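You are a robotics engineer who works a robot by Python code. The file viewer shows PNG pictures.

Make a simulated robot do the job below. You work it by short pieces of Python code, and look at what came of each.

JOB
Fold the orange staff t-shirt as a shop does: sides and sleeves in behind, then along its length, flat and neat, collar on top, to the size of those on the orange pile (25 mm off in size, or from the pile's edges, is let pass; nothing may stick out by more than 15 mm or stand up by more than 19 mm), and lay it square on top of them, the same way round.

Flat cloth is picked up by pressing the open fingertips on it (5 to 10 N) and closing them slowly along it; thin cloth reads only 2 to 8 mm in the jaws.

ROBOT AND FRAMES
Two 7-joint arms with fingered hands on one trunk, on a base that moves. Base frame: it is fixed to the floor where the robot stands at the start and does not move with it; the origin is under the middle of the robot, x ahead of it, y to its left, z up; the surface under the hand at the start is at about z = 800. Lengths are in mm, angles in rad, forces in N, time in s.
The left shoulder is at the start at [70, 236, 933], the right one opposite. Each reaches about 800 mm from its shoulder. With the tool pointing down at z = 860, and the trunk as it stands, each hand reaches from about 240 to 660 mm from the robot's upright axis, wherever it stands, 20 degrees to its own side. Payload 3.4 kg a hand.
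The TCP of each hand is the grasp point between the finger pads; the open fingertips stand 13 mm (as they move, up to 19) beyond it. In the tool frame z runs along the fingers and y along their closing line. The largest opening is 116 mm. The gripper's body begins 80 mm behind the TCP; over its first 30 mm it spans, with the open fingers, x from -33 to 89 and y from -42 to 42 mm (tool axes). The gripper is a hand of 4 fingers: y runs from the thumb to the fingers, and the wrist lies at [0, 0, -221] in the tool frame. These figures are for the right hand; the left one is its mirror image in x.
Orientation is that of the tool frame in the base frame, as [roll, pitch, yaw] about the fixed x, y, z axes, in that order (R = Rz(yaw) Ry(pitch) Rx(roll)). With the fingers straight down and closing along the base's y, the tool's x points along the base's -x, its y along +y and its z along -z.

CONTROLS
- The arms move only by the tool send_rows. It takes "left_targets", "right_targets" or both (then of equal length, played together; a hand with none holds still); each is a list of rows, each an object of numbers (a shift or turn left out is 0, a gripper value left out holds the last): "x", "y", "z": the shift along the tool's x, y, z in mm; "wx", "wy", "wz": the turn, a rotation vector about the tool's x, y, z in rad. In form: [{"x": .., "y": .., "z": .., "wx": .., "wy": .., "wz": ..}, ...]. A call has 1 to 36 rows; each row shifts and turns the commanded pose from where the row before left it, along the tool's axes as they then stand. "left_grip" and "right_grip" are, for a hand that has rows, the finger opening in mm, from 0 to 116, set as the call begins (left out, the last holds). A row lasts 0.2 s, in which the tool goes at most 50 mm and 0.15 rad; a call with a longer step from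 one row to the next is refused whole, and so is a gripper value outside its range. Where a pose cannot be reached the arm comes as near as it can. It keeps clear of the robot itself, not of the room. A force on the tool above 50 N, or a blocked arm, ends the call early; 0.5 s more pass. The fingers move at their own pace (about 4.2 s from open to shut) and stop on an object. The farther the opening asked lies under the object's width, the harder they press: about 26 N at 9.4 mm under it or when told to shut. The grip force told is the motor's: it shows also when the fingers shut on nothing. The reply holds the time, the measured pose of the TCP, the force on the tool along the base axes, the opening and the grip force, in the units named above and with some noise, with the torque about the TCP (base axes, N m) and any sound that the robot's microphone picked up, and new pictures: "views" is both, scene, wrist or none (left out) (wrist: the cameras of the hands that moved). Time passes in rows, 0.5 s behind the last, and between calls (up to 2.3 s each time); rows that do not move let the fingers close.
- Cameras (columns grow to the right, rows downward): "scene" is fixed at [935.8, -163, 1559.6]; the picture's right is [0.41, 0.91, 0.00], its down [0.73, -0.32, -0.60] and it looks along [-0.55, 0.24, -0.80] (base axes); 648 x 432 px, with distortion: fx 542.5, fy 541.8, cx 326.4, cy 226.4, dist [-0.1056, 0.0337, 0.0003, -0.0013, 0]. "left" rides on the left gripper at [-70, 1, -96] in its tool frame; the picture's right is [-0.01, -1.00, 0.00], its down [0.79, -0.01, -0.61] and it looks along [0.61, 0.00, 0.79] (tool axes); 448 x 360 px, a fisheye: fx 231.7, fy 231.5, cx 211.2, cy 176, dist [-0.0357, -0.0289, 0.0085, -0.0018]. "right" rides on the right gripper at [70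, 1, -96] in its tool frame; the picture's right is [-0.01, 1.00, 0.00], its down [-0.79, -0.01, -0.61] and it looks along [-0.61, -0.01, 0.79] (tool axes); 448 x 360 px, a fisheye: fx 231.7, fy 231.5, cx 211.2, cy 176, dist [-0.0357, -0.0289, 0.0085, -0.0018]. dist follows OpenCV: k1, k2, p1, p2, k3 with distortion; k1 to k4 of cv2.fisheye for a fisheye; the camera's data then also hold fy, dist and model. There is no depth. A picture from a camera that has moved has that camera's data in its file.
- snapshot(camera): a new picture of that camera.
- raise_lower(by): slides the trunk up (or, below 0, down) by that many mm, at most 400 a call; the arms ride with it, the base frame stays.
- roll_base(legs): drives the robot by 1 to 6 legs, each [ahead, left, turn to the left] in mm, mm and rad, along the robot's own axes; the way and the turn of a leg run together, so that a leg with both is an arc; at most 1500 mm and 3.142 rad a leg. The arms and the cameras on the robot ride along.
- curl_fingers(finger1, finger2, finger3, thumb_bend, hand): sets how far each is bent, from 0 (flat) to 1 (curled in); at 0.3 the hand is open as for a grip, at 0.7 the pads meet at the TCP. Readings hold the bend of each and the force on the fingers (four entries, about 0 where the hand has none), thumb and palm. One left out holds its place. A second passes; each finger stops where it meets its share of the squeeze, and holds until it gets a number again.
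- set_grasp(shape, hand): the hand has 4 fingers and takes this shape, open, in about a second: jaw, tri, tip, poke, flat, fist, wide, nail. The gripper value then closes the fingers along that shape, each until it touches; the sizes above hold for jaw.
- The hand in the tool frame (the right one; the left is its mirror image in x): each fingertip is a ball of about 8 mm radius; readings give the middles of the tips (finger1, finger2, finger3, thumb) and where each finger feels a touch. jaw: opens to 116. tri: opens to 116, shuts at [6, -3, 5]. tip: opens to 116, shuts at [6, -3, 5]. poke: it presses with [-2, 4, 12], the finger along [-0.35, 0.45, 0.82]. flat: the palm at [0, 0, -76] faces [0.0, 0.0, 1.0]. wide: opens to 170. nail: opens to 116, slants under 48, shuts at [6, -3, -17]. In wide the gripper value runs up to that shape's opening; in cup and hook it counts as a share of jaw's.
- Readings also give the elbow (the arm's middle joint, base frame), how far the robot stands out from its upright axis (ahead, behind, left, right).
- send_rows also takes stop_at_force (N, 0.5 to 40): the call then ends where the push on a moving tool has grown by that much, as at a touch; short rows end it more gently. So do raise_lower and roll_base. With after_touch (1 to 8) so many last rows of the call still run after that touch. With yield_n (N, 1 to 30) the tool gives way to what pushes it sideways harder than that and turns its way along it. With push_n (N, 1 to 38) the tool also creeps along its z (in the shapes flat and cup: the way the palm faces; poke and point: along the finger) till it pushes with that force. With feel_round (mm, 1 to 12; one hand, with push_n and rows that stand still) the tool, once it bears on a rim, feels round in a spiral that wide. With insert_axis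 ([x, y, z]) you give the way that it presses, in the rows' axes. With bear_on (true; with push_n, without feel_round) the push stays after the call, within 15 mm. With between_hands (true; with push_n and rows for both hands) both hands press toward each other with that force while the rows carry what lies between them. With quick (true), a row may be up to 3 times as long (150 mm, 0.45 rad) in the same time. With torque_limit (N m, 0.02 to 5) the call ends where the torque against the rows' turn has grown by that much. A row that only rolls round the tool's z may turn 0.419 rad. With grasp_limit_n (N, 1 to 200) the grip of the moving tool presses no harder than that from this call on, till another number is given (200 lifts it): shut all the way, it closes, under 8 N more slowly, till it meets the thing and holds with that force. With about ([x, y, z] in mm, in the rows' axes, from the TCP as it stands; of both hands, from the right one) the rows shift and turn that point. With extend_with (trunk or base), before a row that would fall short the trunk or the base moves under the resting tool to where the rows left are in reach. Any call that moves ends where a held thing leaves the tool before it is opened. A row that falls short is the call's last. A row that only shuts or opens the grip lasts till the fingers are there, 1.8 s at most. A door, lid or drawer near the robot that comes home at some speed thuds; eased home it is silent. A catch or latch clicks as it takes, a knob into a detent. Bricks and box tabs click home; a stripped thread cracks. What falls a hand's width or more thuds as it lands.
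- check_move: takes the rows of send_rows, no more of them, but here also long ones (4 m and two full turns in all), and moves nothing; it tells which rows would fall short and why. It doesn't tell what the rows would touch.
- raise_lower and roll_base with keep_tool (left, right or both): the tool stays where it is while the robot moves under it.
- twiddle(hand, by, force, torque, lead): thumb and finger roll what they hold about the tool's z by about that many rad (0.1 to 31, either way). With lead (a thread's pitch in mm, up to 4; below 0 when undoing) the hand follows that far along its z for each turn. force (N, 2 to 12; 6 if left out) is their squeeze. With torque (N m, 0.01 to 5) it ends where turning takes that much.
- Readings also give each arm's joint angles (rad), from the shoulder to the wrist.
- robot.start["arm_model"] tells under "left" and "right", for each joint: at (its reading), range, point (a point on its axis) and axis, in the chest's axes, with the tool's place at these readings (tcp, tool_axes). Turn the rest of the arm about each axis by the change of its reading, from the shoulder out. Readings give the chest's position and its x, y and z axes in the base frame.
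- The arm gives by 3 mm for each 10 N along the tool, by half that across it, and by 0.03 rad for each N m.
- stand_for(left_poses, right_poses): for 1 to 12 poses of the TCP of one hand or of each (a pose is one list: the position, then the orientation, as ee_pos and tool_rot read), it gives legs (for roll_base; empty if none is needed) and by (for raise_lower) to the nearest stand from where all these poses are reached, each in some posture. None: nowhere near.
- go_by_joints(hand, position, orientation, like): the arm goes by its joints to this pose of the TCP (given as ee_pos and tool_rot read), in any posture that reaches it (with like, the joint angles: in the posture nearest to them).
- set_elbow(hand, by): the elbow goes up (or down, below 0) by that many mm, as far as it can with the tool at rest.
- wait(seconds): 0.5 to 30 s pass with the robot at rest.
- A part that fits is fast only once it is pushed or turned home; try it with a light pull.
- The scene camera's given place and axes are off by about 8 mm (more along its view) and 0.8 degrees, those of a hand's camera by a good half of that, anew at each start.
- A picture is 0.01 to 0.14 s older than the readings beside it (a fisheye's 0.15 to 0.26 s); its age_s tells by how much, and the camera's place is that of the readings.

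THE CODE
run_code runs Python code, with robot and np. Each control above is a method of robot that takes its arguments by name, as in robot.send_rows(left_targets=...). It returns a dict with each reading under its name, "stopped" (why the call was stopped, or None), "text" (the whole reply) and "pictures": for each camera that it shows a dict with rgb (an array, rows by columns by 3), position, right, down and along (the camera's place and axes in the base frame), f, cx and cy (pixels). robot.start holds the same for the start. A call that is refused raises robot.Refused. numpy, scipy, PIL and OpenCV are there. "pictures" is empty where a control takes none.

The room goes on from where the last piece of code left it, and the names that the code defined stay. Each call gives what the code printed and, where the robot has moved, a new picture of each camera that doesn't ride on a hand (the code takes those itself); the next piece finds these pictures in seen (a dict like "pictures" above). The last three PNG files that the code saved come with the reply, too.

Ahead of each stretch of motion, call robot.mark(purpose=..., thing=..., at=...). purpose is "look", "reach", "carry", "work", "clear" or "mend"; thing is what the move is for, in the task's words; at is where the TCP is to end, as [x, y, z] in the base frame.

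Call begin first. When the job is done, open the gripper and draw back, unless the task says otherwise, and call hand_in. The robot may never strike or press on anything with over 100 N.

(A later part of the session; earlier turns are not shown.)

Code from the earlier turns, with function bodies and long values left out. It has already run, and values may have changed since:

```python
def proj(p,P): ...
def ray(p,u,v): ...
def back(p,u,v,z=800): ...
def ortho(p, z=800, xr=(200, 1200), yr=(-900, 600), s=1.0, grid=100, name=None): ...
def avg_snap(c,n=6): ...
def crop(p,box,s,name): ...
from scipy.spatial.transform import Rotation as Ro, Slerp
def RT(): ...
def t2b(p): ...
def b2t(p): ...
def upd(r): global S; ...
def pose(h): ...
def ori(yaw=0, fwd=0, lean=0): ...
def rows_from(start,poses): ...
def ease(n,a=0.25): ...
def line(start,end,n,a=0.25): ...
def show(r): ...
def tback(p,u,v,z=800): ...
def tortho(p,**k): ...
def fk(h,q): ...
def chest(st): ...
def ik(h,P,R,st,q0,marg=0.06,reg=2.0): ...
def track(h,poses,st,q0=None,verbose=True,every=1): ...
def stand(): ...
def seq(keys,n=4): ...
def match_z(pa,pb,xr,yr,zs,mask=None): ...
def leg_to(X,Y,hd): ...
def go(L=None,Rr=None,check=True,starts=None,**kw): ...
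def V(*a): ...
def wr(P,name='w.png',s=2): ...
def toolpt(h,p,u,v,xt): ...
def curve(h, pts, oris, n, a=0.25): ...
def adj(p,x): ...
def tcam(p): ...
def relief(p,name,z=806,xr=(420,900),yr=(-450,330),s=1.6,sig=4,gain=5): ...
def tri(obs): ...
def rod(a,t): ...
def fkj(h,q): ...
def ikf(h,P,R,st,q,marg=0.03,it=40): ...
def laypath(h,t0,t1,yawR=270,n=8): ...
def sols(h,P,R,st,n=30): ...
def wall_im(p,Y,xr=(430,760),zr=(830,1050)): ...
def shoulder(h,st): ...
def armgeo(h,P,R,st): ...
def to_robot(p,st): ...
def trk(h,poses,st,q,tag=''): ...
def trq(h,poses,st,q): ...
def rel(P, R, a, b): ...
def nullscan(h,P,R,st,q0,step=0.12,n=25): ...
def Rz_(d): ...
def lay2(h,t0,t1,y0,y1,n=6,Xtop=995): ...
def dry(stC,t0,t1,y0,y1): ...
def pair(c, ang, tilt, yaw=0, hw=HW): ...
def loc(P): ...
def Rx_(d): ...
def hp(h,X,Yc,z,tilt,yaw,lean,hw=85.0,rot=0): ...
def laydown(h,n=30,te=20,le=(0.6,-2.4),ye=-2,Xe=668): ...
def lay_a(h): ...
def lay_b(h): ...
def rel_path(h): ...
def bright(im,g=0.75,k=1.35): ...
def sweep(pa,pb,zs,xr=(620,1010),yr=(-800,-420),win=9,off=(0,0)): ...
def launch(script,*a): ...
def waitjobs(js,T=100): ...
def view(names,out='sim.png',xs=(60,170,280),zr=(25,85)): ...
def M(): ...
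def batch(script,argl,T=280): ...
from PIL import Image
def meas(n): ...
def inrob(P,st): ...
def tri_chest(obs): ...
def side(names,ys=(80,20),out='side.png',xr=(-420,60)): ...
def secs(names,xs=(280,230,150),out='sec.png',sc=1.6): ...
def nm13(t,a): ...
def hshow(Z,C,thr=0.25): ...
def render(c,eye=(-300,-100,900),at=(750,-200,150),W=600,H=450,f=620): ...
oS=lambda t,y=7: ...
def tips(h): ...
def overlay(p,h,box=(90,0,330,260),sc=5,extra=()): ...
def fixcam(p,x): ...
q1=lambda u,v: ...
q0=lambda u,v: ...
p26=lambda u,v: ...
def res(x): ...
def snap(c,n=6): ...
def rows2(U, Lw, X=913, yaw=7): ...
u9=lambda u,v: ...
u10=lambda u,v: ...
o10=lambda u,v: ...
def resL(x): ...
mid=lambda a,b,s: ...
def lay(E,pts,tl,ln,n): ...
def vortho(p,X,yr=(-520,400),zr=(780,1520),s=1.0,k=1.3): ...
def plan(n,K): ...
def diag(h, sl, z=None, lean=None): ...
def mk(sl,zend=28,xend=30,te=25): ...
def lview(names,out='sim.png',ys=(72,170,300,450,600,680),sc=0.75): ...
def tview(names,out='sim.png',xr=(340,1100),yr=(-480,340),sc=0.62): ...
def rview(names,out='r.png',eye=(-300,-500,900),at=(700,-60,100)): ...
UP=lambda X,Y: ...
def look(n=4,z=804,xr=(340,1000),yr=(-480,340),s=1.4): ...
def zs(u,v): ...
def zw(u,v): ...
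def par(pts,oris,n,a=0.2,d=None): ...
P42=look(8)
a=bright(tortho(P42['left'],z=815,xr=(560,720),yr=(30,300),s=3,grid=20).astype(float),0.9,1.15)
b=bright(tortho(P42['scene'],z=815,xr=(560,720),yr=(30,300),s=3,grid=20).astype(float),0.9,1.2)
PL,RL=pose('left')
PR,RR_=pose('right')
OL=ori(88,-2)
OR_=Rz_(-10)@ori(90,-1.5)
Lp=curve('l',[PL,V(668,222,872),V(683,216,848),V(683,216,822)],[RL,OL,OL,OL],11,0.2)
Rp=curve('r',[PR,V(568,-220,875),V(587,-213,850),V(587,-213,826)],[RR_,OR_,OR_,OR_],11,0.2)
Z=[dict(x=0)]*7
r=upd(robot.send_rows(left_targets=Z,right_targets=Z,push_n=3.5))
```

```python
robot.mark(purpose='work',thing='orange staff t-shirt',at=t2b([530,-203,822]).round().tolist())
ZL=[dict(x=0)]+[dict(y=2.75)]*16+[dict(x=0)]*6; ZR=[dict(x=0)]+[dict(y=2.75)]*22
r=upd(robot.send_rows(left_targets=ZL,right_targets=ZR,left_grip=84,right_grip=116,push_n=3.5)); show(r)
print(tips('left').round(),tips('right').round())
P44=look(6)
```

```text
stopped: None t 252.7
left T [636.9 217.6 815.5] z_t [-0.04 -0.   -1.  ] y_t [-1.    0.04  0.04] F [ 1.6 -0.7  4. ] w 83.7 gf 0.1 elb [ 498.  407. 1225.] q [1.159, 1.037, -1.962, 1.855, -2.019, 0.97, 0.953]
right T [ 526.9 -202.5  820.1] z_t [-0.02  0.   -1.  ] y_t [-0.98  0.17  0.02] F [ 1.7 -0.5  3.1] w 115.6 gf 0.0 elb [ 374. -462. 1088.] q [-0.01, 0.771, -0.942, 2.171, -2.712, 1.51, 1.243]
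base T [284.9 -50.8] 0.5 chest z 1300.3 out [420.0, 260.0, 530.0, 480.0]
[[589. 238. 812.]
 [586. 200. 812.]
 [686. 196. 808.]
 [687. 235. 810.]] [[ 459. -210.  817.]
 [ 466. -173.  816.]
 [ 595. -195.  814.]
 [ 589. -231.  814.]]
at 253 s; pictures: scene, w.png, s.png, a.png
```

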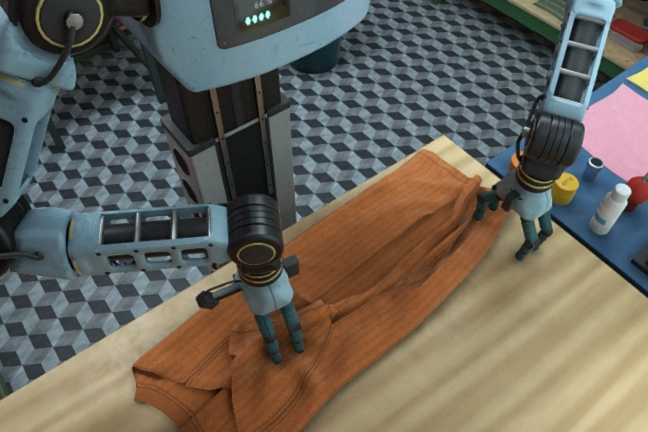

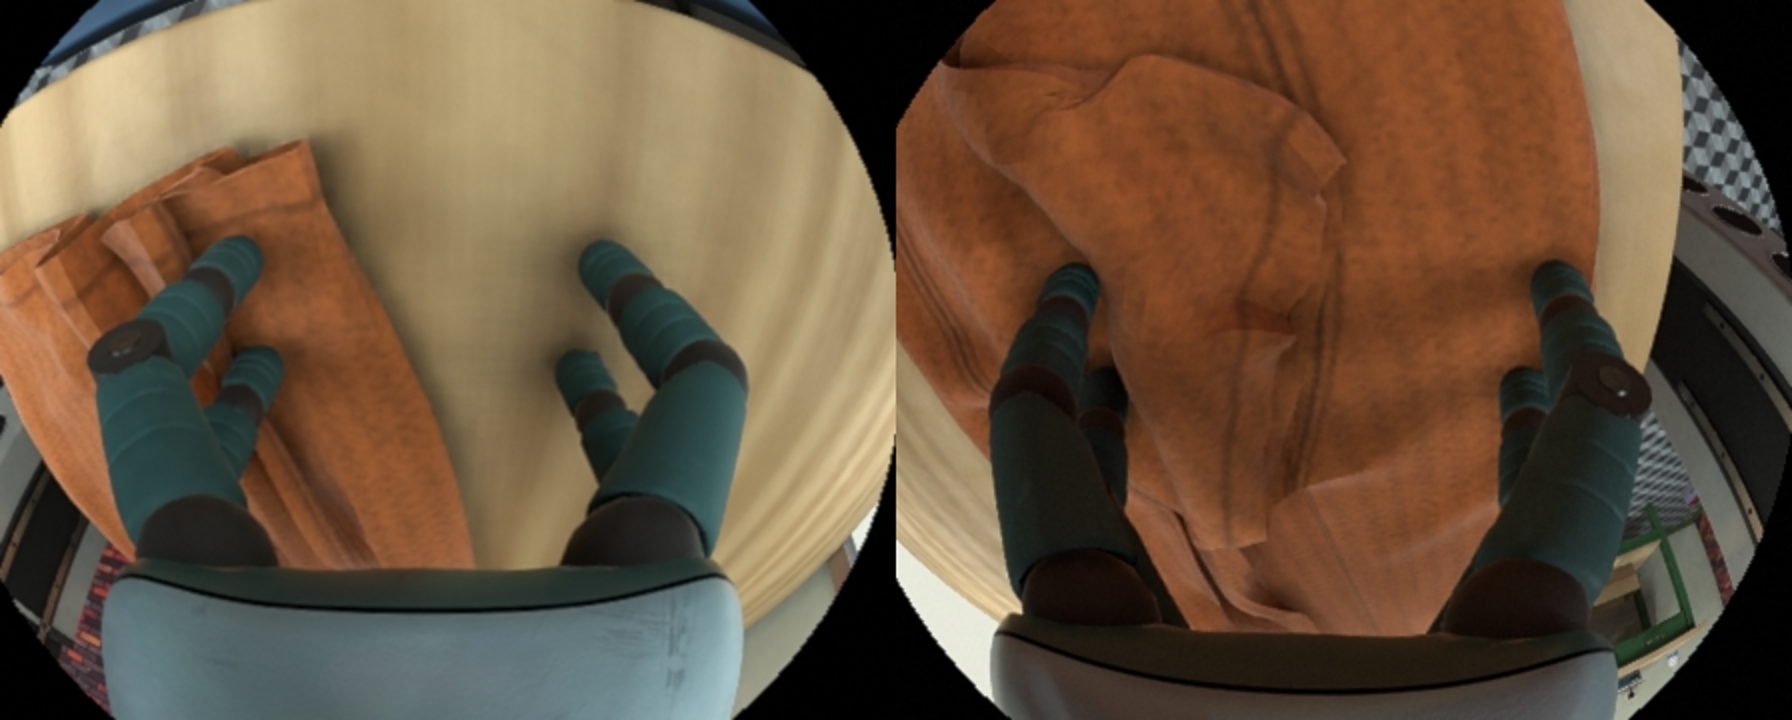

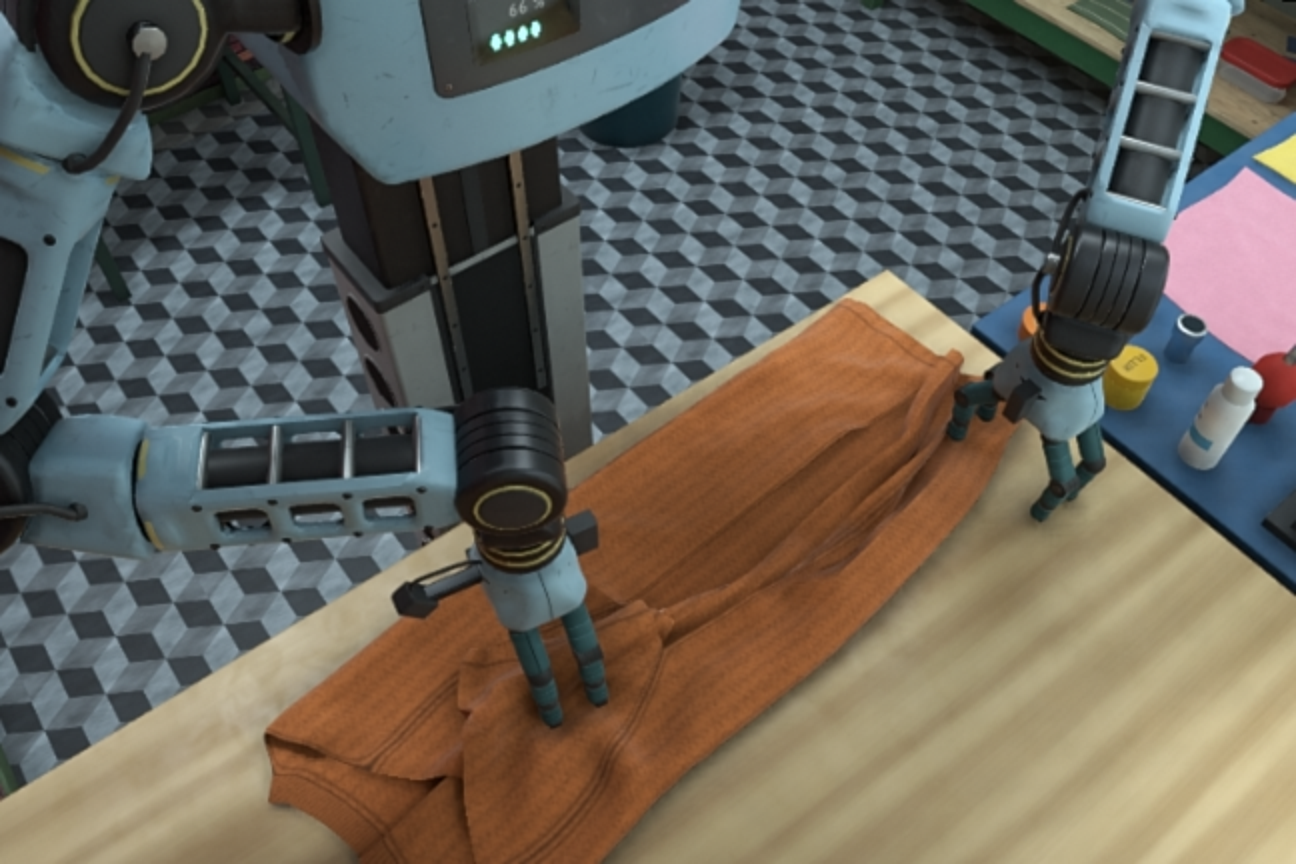

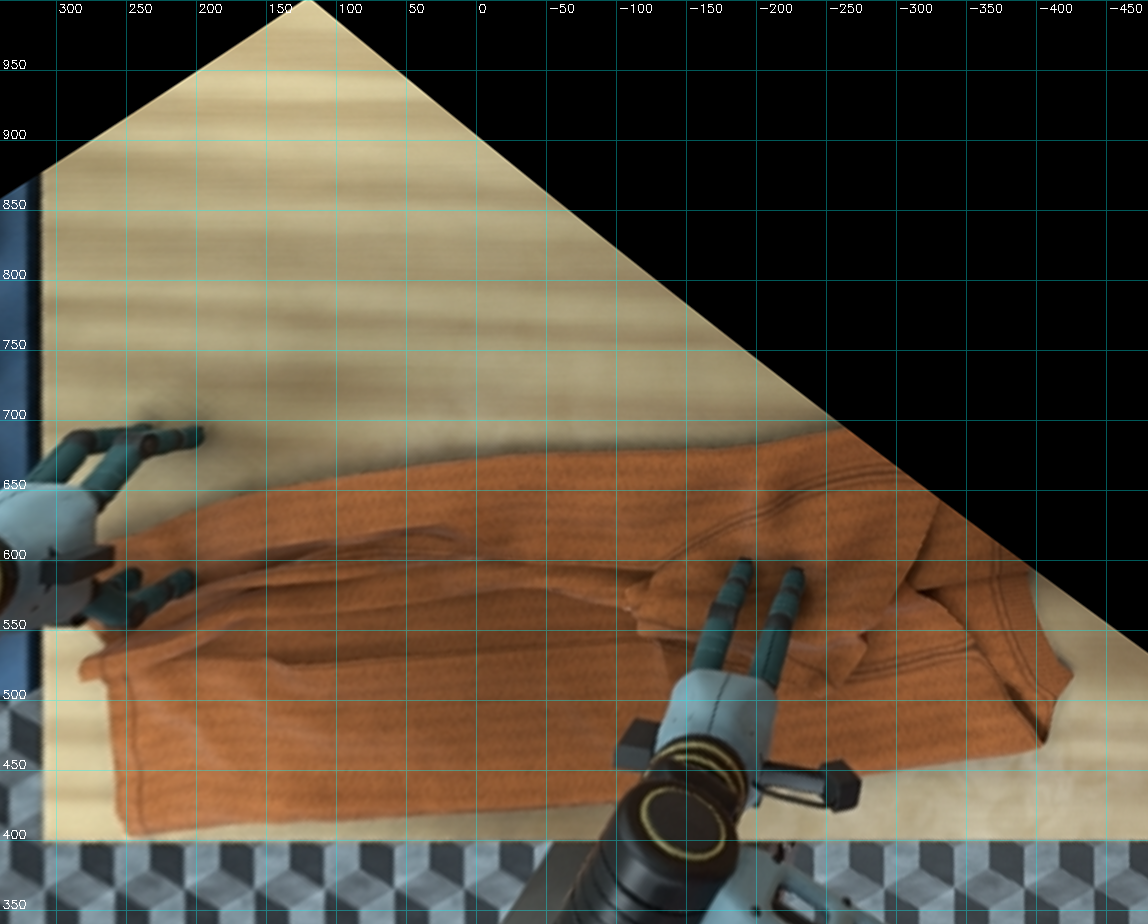

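```python
p=snap('scene',16); p['rgb']=p['rgb'].astype(np.uint8); PS44=p
Image.fromarray(bright(p['rgb'].astype(float),0.9,1.2)[140:330,310:560]).resize((1500,1140),Image.BICUBIC).save('a.png')
Image.fromarray(bright(p['rgb'].astype(float),0.9,1.2)[270:432,120:380]).resize((1560,972),Image.BICUBIC).save('b.png')
q=snap('left',10); Image.fromarray(bright(q['rgb'].astype(float),0.9,1.15)[50:300,0:260]).resize((1170,1125),Image.BICUBIC).save('c.png')
print(r['text'])
```

```text
clock: 252.7
left_ee_pos: [570.4, 357.3, 815.5]
left_tool_rot: [3.1, -0.002, -1.381]
left_ft_force: [1.7, -0.3, 4.0]
left_torque: [0.03, 0.25, -0.01]
left_gripper_width: 83.7
left_grip_force: 0.1
left_shape: jaw
left_bend: [0.41, 0.41, 0.41, 0.42]
left_finger forces: [0.0, 0.1, 0.4, 0.1, 0.0, 0.1]
left_fingertips: [[-18.9, 49.0, 5.5], [19.2, 49.8, 5.5], [19.2, -49.7, 5.2], [-19.3, -49.6, 3.9]]
left_touch: [-, -, [16.8, -54.6, 11.7], -]
left_joint angles: [1.159, 1.037, -1.962, 1.855, -2.019, 0.97, 0.953]
left_elbow: [392.0, 510.0, 1225.0]
right_ee_pos: [559.2, -76.8, 820.1]
right_tool_rot: [3.124, 0.0, -1.513]
right_ft_force: [1.8, -0.1, 3.1]
right_torque: [0.06, -0.16, -0.03]
right_gripper_width: 115.6
right_grip_force: 0.0
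right_shape: jaw
right_bend: [0.3, 0.3, 0.3, 0.3]
right_finger forces: [0.1, 0.0, 0.0, 0.0, 0.0, 0.0]
right_fingertips: [[18.9, 65.8, 4.0], [-18.5, 65.2, 5.7], [-18.8, -66.4, 4.8], [17.6, -66.0, 4.7]]
right_joint angles: [-0.01, 0.771, -0.942, 2.171, -2.712, 1.51, 1.243]
right_elbow: [470.0, -364.0, 1088.0]
left joints allow a turn about the tool's z of: [4.014, -2.094]
right joints allow a turn about the tool's z of: [1.92, -5.061]
trunk travel left (down, up): [-807.0, 133.0]
robot x, y, heading: [289.0, 15.6, 0.239]
stands out: [420.0, 260.0, 530.0, 480.0]
chest position: [293.2, 15.0, 1300.3]
chest axes: [[0.9718, 0.2359, -0.0015], [-0.2359, 0.9718, -0.0001], [0.0014, 0.0004, 1.0]]
at 253 s; pictures: a.png, b.png, c.png
```

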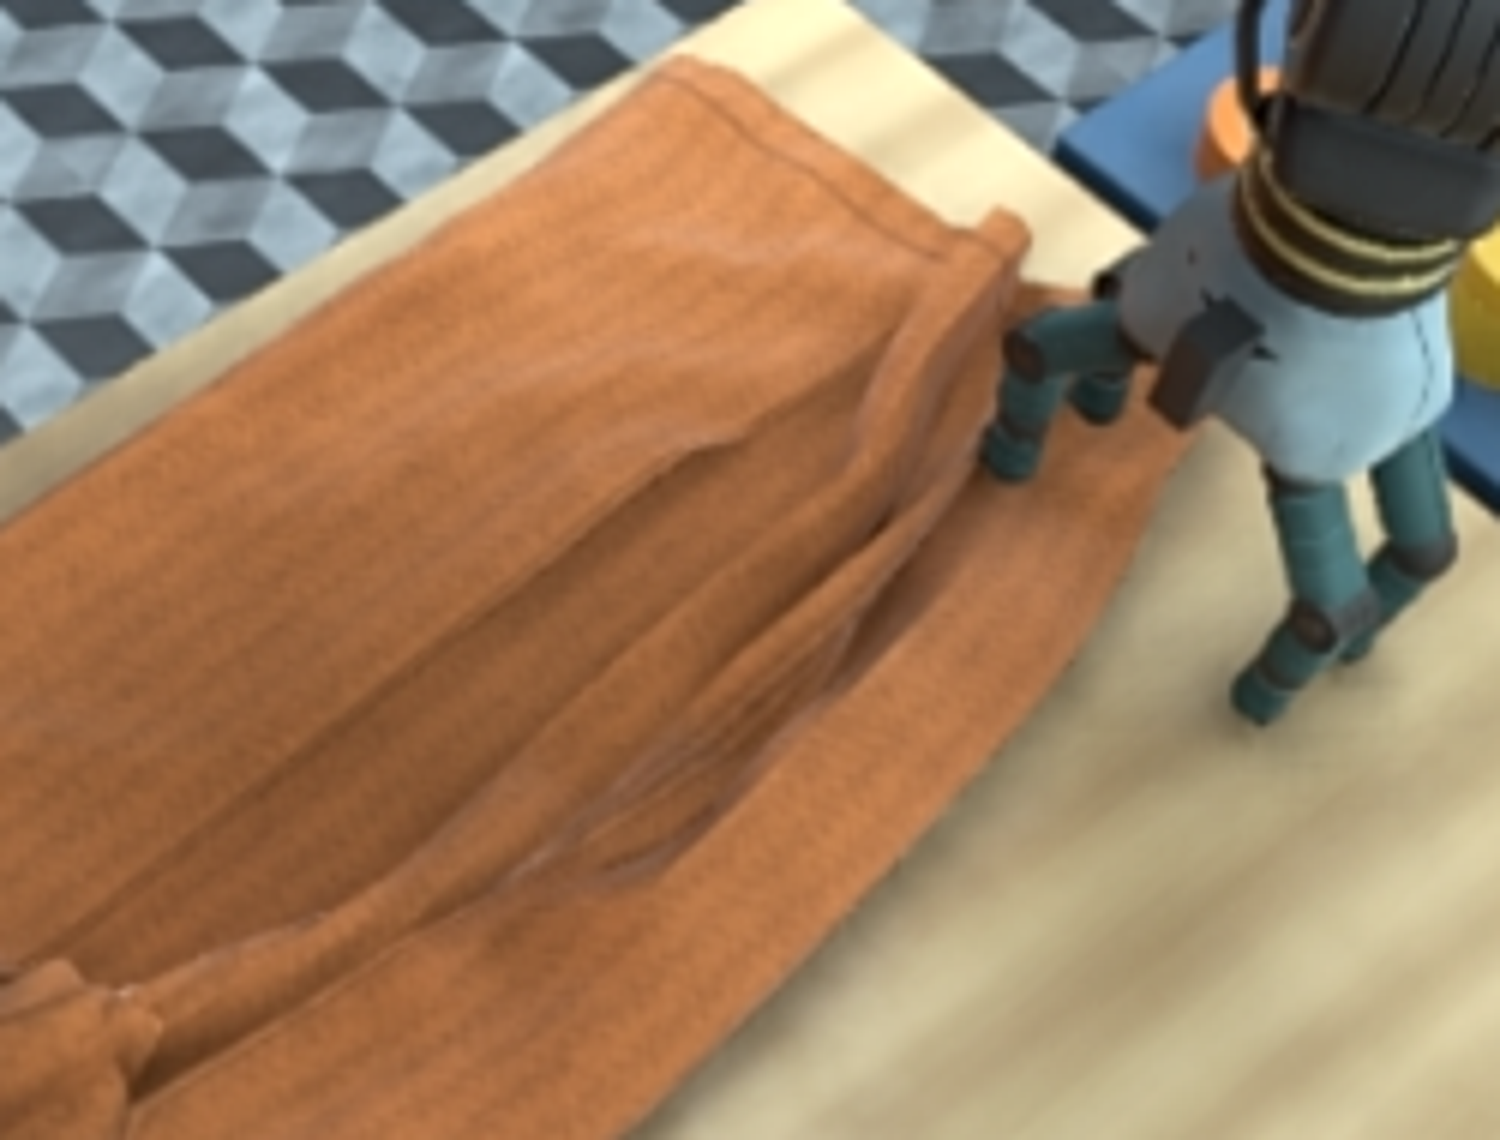

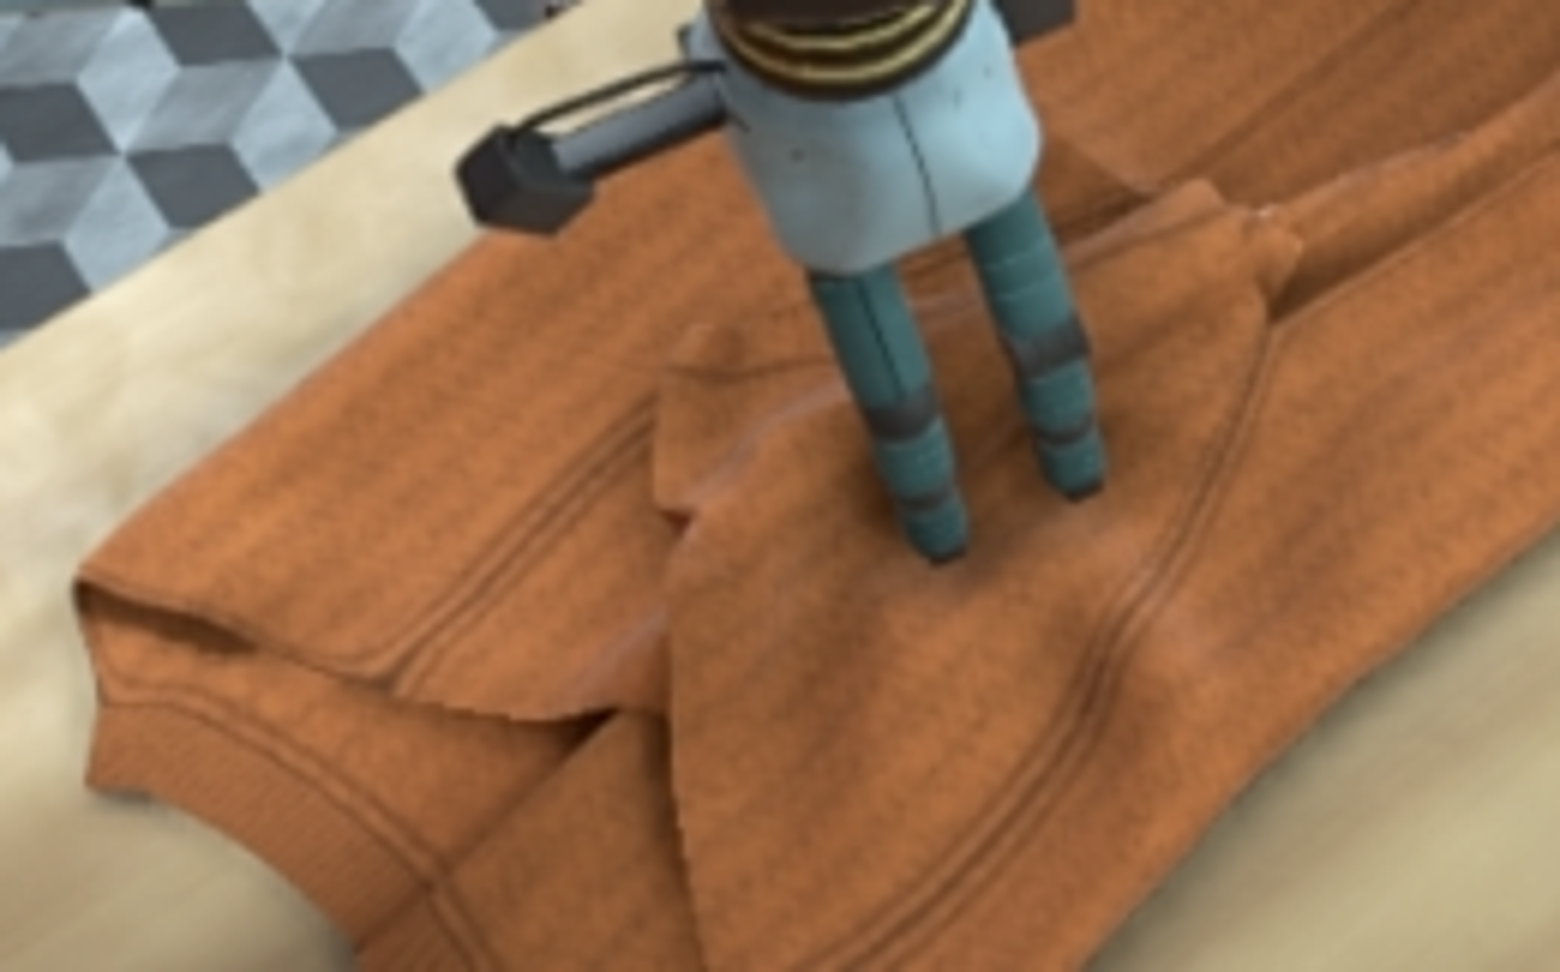

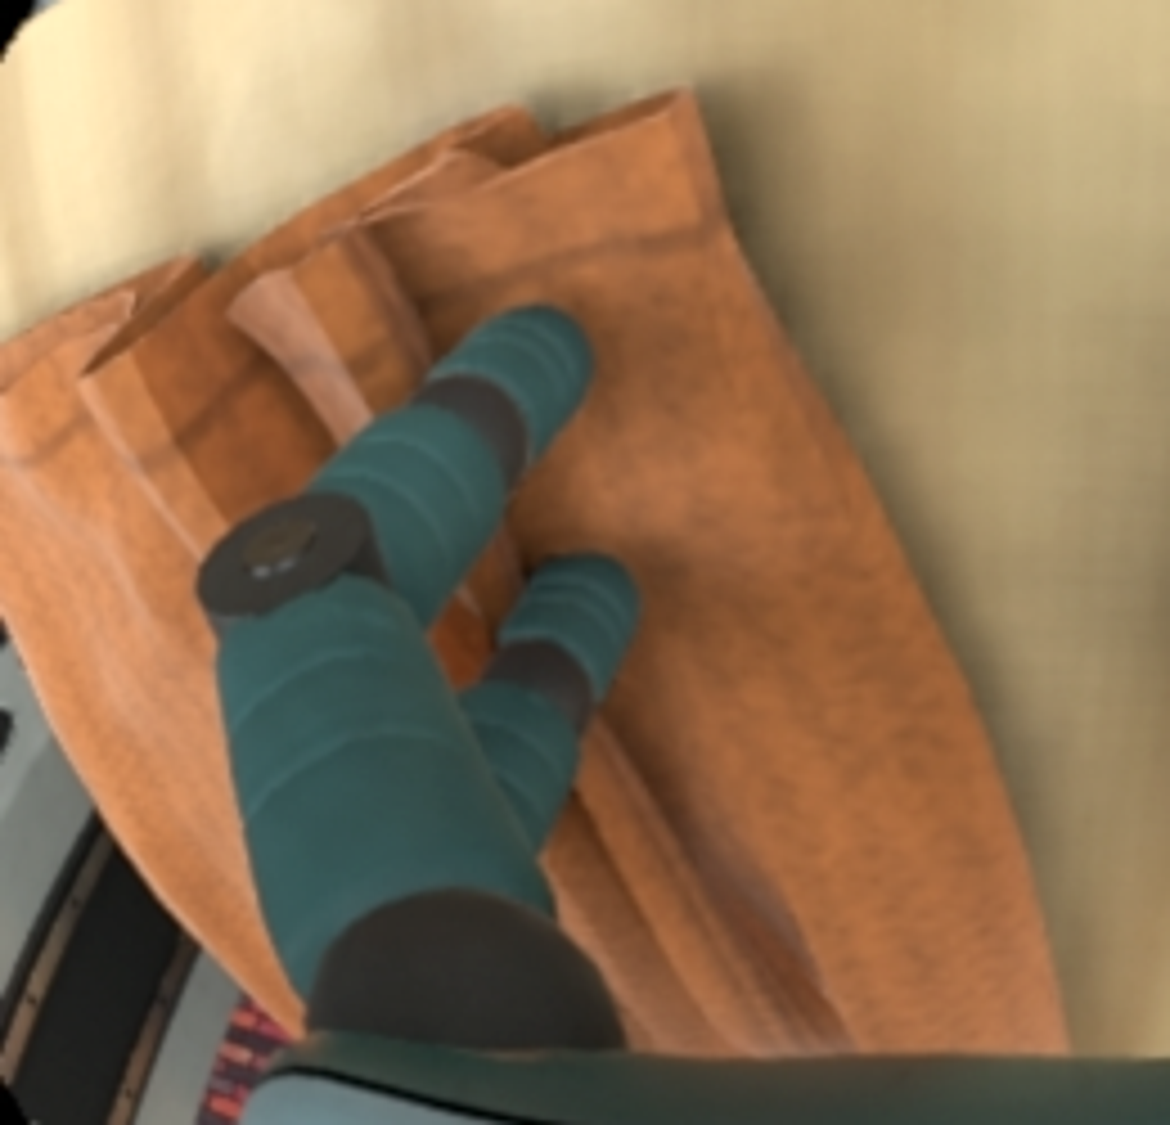

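```python
robot.mark(purpose='mend',thing='orange staff t-shirt',at=t2b([582,-205,824]).round().tolist())
PL,RL=pose('left'); PR,RR_=pose('right')
Ry_=lambda a:Ro.from_euler('y',-np.radians(a)).as_matrix()
cL=tips('left')[:2].mean(0); cR=tips('right')[2:].mean(0)
L1=(cL+Ry_(6)@(PL-cL),Ry_(6)@RL); R1=(cR+Ry_(-4)@(PR-cR),Ry_(-4)@RR_)
Lp=line((PL,RL),L1,3,0)+[L1]*2+line(L1,(L1[0]+V(85,6,0),Rz_(-8)@L1[1]),14,0.15)
Rp=line((PR,RR_),R1,3,0)+[R1]*2+line(R1,(R1[0]+V(55,-3,0),R1[1]),14,0.15)
r=go(Lp,Rp,push_n=6); print(tips('left').round(),tips('right').round())
P45=look(6)
```

```text
stopped: None t 257.2
left T [720.6 223.7 820.9] z_t [ 0.06 -0.01 -1.  ] y_t [-0.98  0.17 -0.06] F [-1.6 -0.7  3.7] w 83.4 gf 0.0 elb [ 522.  388. 1222.] q [1.183, 0.929, -1.895, 1.632, -1.948, 0.923, 0.693]
right T [ 580.9 -205.7  823.1] z_t [-0.08 -0.   -1.  ] y_t [-0.98  0.17  0.08] F [-3.3 -0.6  7. ] w 115.3 gf 0.0 elb [ 411. -443. 1079.] q [0.143, 0.684, -0.883, 2.004, -2.543, 1.581, 1.122]
base T [284.9 -50.8] 0.5 chest z 1300.3 out [510.0, 260.0, 510.0, 460.0]
[[674. 251. 813.]
 [669. 213. 812.]
 [766. 196. 819.]
 [773. 234. 820.]] [[ 513. -213.  825.]
 [ 520. -176.  822.]
 [ 649. -199.  813.]
 [ 642. -236.  813.]]
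at 257 s; pictures: scene, w.png, s.png, a.png
```

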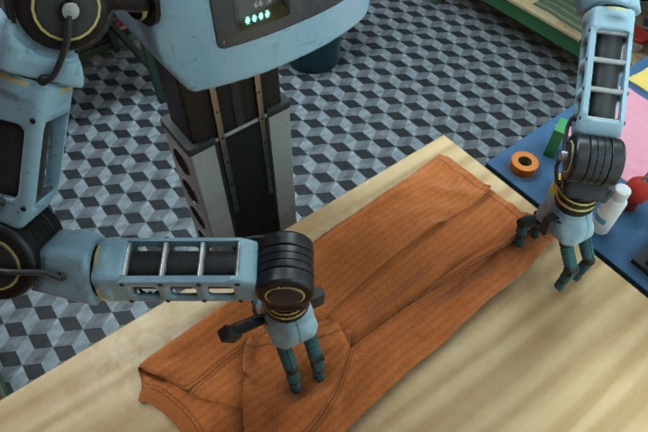

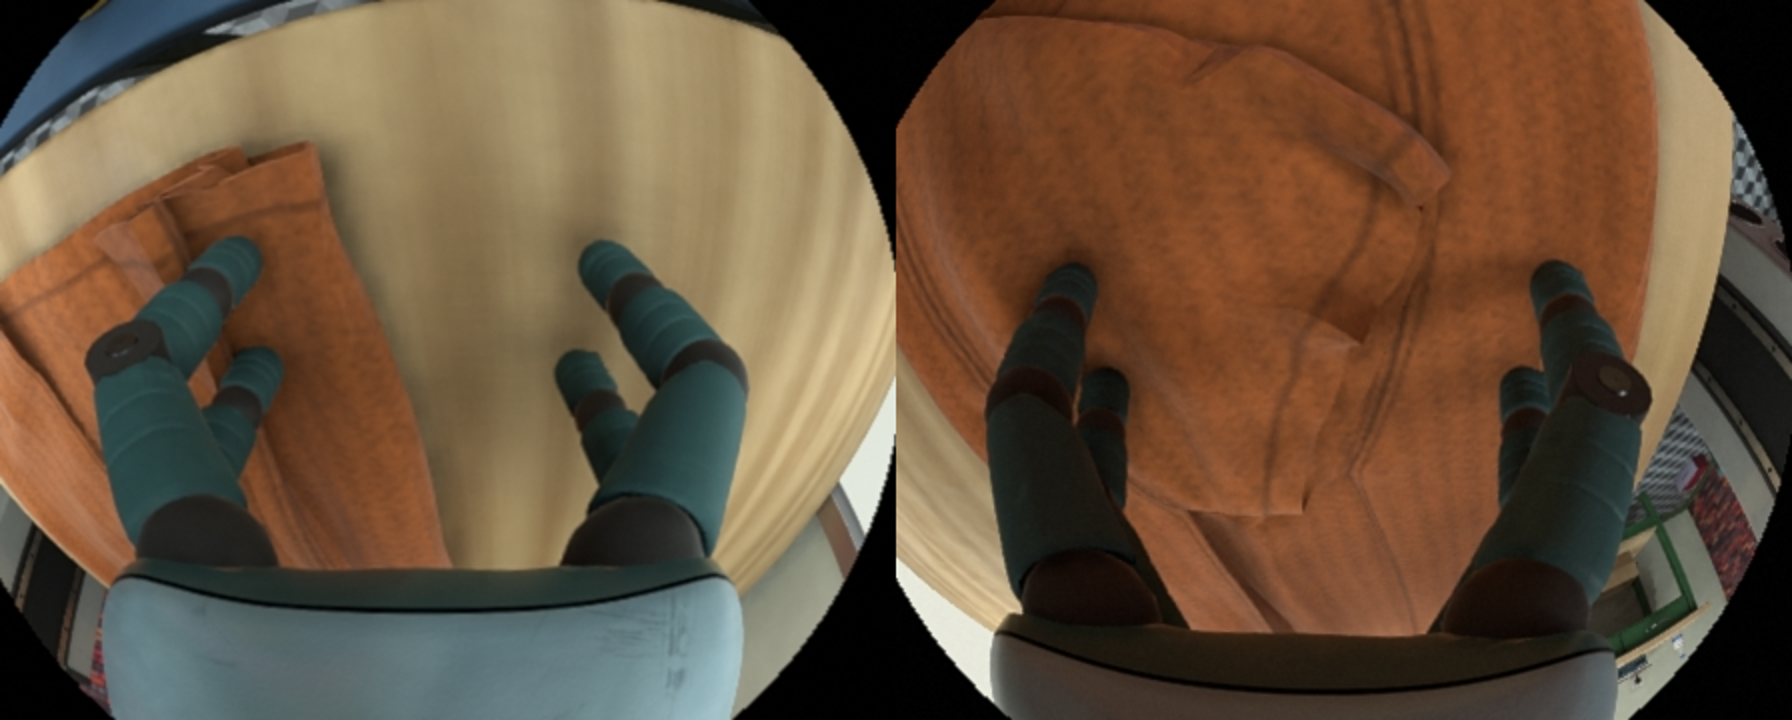

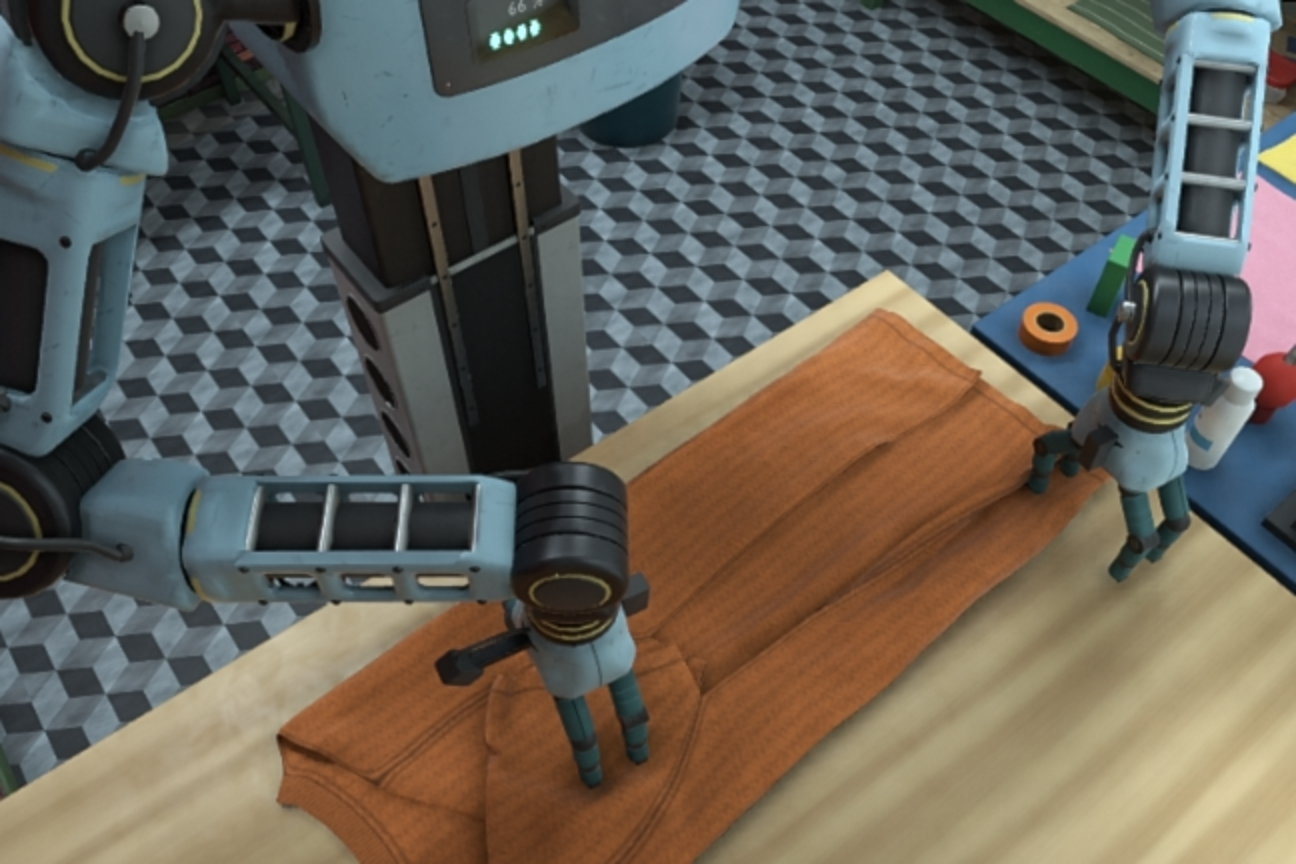

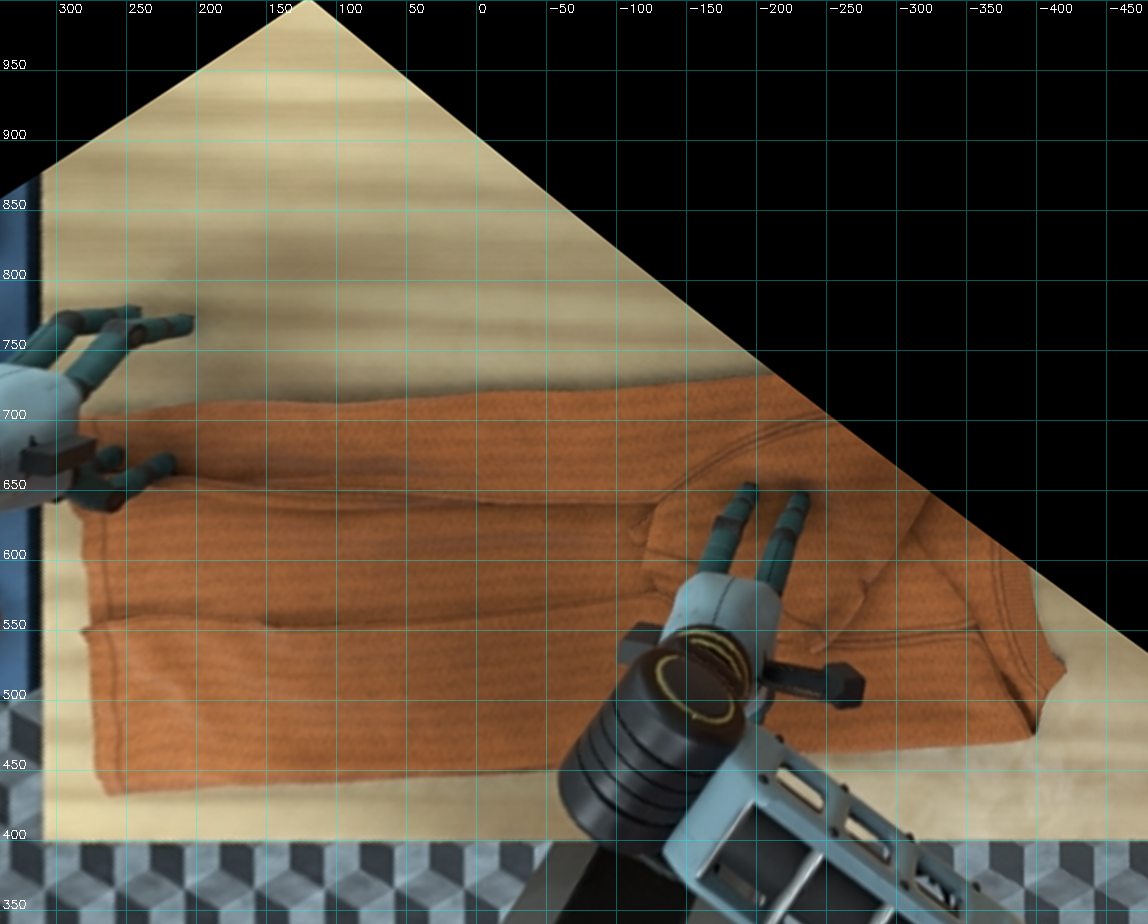

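```python
robot.mark(purpose='clear',thing='orange staff t-shirt',at=t2b([620,215,900]).round().tolist())
PL,RL=pose('left'); PR,RR_=pose('right')
OL=Rz_(5)@RL
Lp=line((PL,RL),(PL+V(0,0,8),RL),2,0); Lp+=line(Lp[-1],(PL+V(-72,-10,7),OL),9,0); Lp+=curve('l',[Lp[-1][0],PL+V(-84,-11,25),PL+V(-90,-12,85)],[OL]*3,5,0.2)
Rp=line((PR,RR_),(PR+V(0,0,20),RR_),3,0); Rp+=line(Rp[-1],(V(600,-230,920),ori(85)),13,0.25)
r=go(Lp,Rp)
P46=look(8,xr=(380,820))
```

```text
stopped: None t 261.0
left T [631.2 213.1 903.9] z_t [ 0.07 -0.   -1.  ] y_t [-0.99  0.1  -0.07] F [-0.1 -0.4 -0.6] w 83.1 gf 0.0 elb [ 456.  436. 1260.] q [1.286, 1.258, -1.904, 2.204, -2.101, 1.114, 0.984]
right T [ 603.1 -231.2  916.6] z_t [-0.01 -0.   -1.  ] y_t [-1.    0.09  0.01] F [-0.2 -0.7  0.2] w 115.6 gf 0.0 elb [ 424. -475. 1110.] q [0.22, 0.827, -0.756, 2.258, -2.382, 1.742, 1.087]
base T [284.9 -50.8] 0.5 chest z 1300.2 out [410.0, 260.0, 560.0, 500.0]
at 261 s; pictures: scene, w.png, s.png, a.png
```

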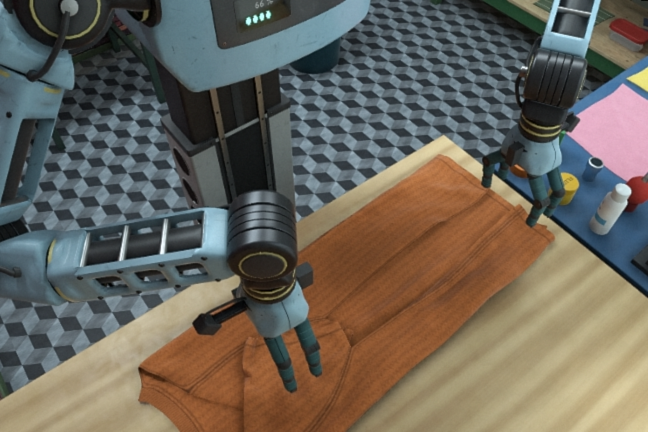

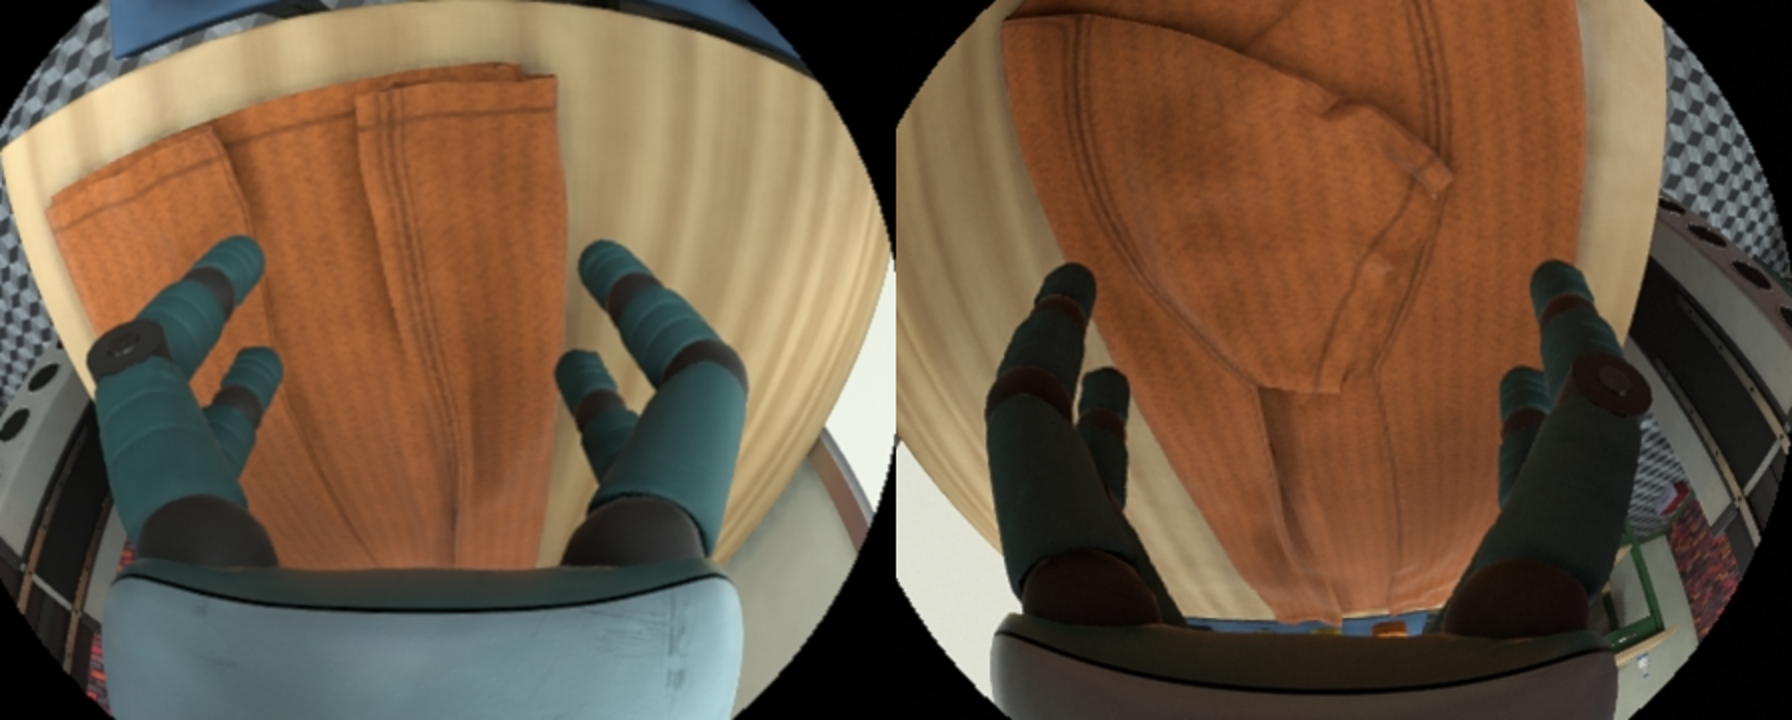

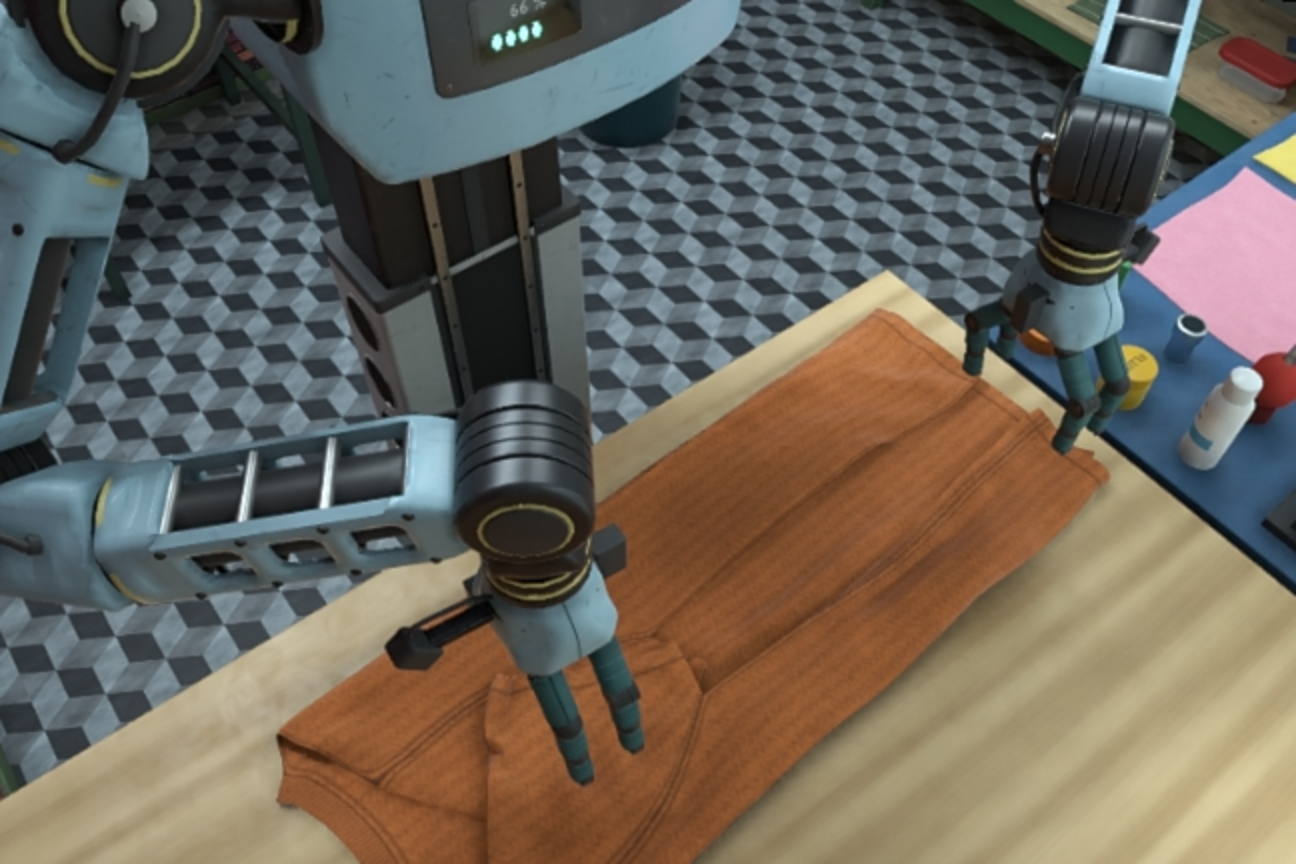

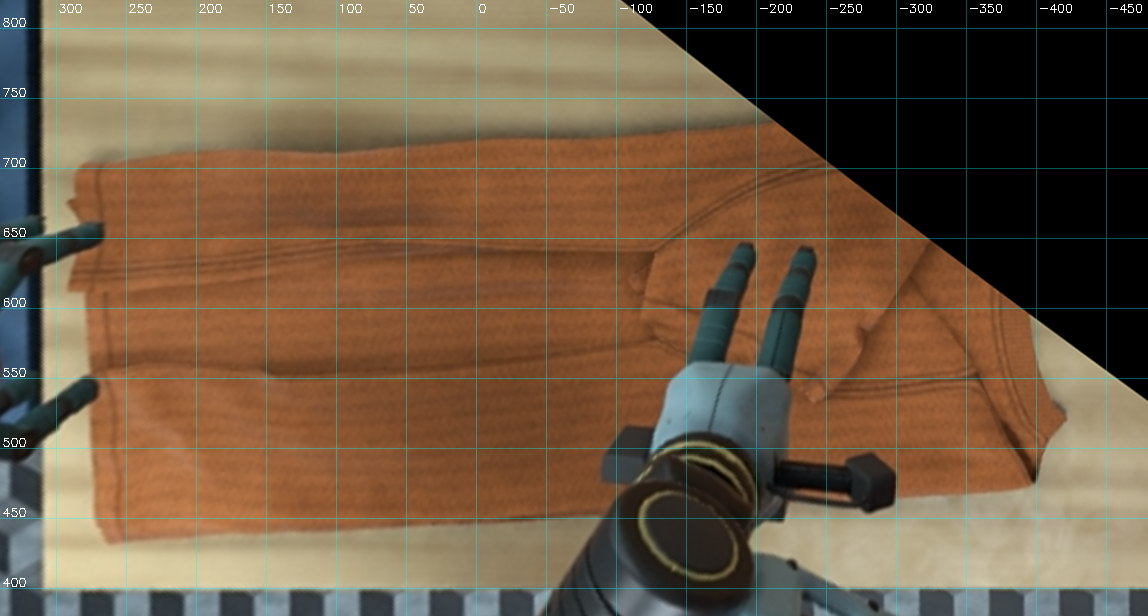

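```python
a=bright(tortho(P46['right'],z=808,xr=(420,790),yr=(-440,0),s=2,grid=50).astype(float),0.8,1.35); b=bright(tortho(P46['left'],z=807,xr=(420,790),yr=(0,320),s=2,grid=50).astype(float),0.9,1.15)
Image.fromarray(np.hstack([b,a])).save('a.png')
def rot_(R): return Ro.from_matrix(RT()@R).as_euler('xyz').tolist()
def PB(P,R): return t2b(P).tolist()+rot_(R)
for name,(lx,rx) in {'left far':(641,495),'right far':(495,641)}.items():
    for yl,yr_ in[(0,0),(180,180),(0,180),(180,0)]:
        for Y,dx in[(250,0),(-350,36)]:
            try:
                o=robot.stand_for(left_poses=[PB(V(lx+dx,Y,818),ori(yl))],right_poses=[PB(V(rx+dx,Y,818),ori(yr_))]); print(name,yl,yr_,Y,o['text'][:200].replace('\n',' '))
            except Exception as e: print(name,yl,yr_,Y,'ERR',e)
```

```text
left far 0 0 250 legs: [[-75.0, 75.0, 0.0], [0.0, 0.0, 0.262]] by: -200.0
left far 0 0 -350 legs: [[75.0, -300.0, 0.0]] by: 0.0
left far 180 180 250 legs: [[-75.0, 75.0, 0.0], [0.0, 0.0, 0.262]] by: -200.0
left far 180 180 -350 legs: [[75.0, -300.0, 0.0]] by: 0.0
left far 0 180 250 legs: [[-75.0, 75.0, 0.0], [0.0, 0.0, 0.262]] by: -200.0
left far 0 180 -350 legs: [[75.0, -300.0, 0.0]] by: 0.0
left far 180 0 250 legs: [[-75.0, 75.0, 0.0], [0.0, 0.0, 0.262]] by: -200.0
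left far 180 0 -350 legs: [[75.0, -300.0, 0.0]] by: 0.0
right far 0 0 250 legs: [[0.0, 0.0, 1.047]] by: -100.0
right far 0 0 -350 legs: [[0.0, -150.0, 0.0]] by: -100.0
right far 180 180 250 legs: [[0.0, 0.0, 1.047]] by: -100.0
right far 180 180 -350 legs: [[0.0, -150.0, 0.0]] by: -100.0
right far 0 180 250 legs: [[0.0, 0.0, 1.047]] by: -100.0
right far 0 180 -350 legs: [[0.0, -150.0, 0.0]] by: -100.0
right far 180 0 250 legs: [[0.0, 0.0, 1.047]] by: -100.0
right far 180 0 -350 legs: [[0.0, -150.0, 0.0]] by: -100.0
at 261 s; pictures: scene, a.png
```

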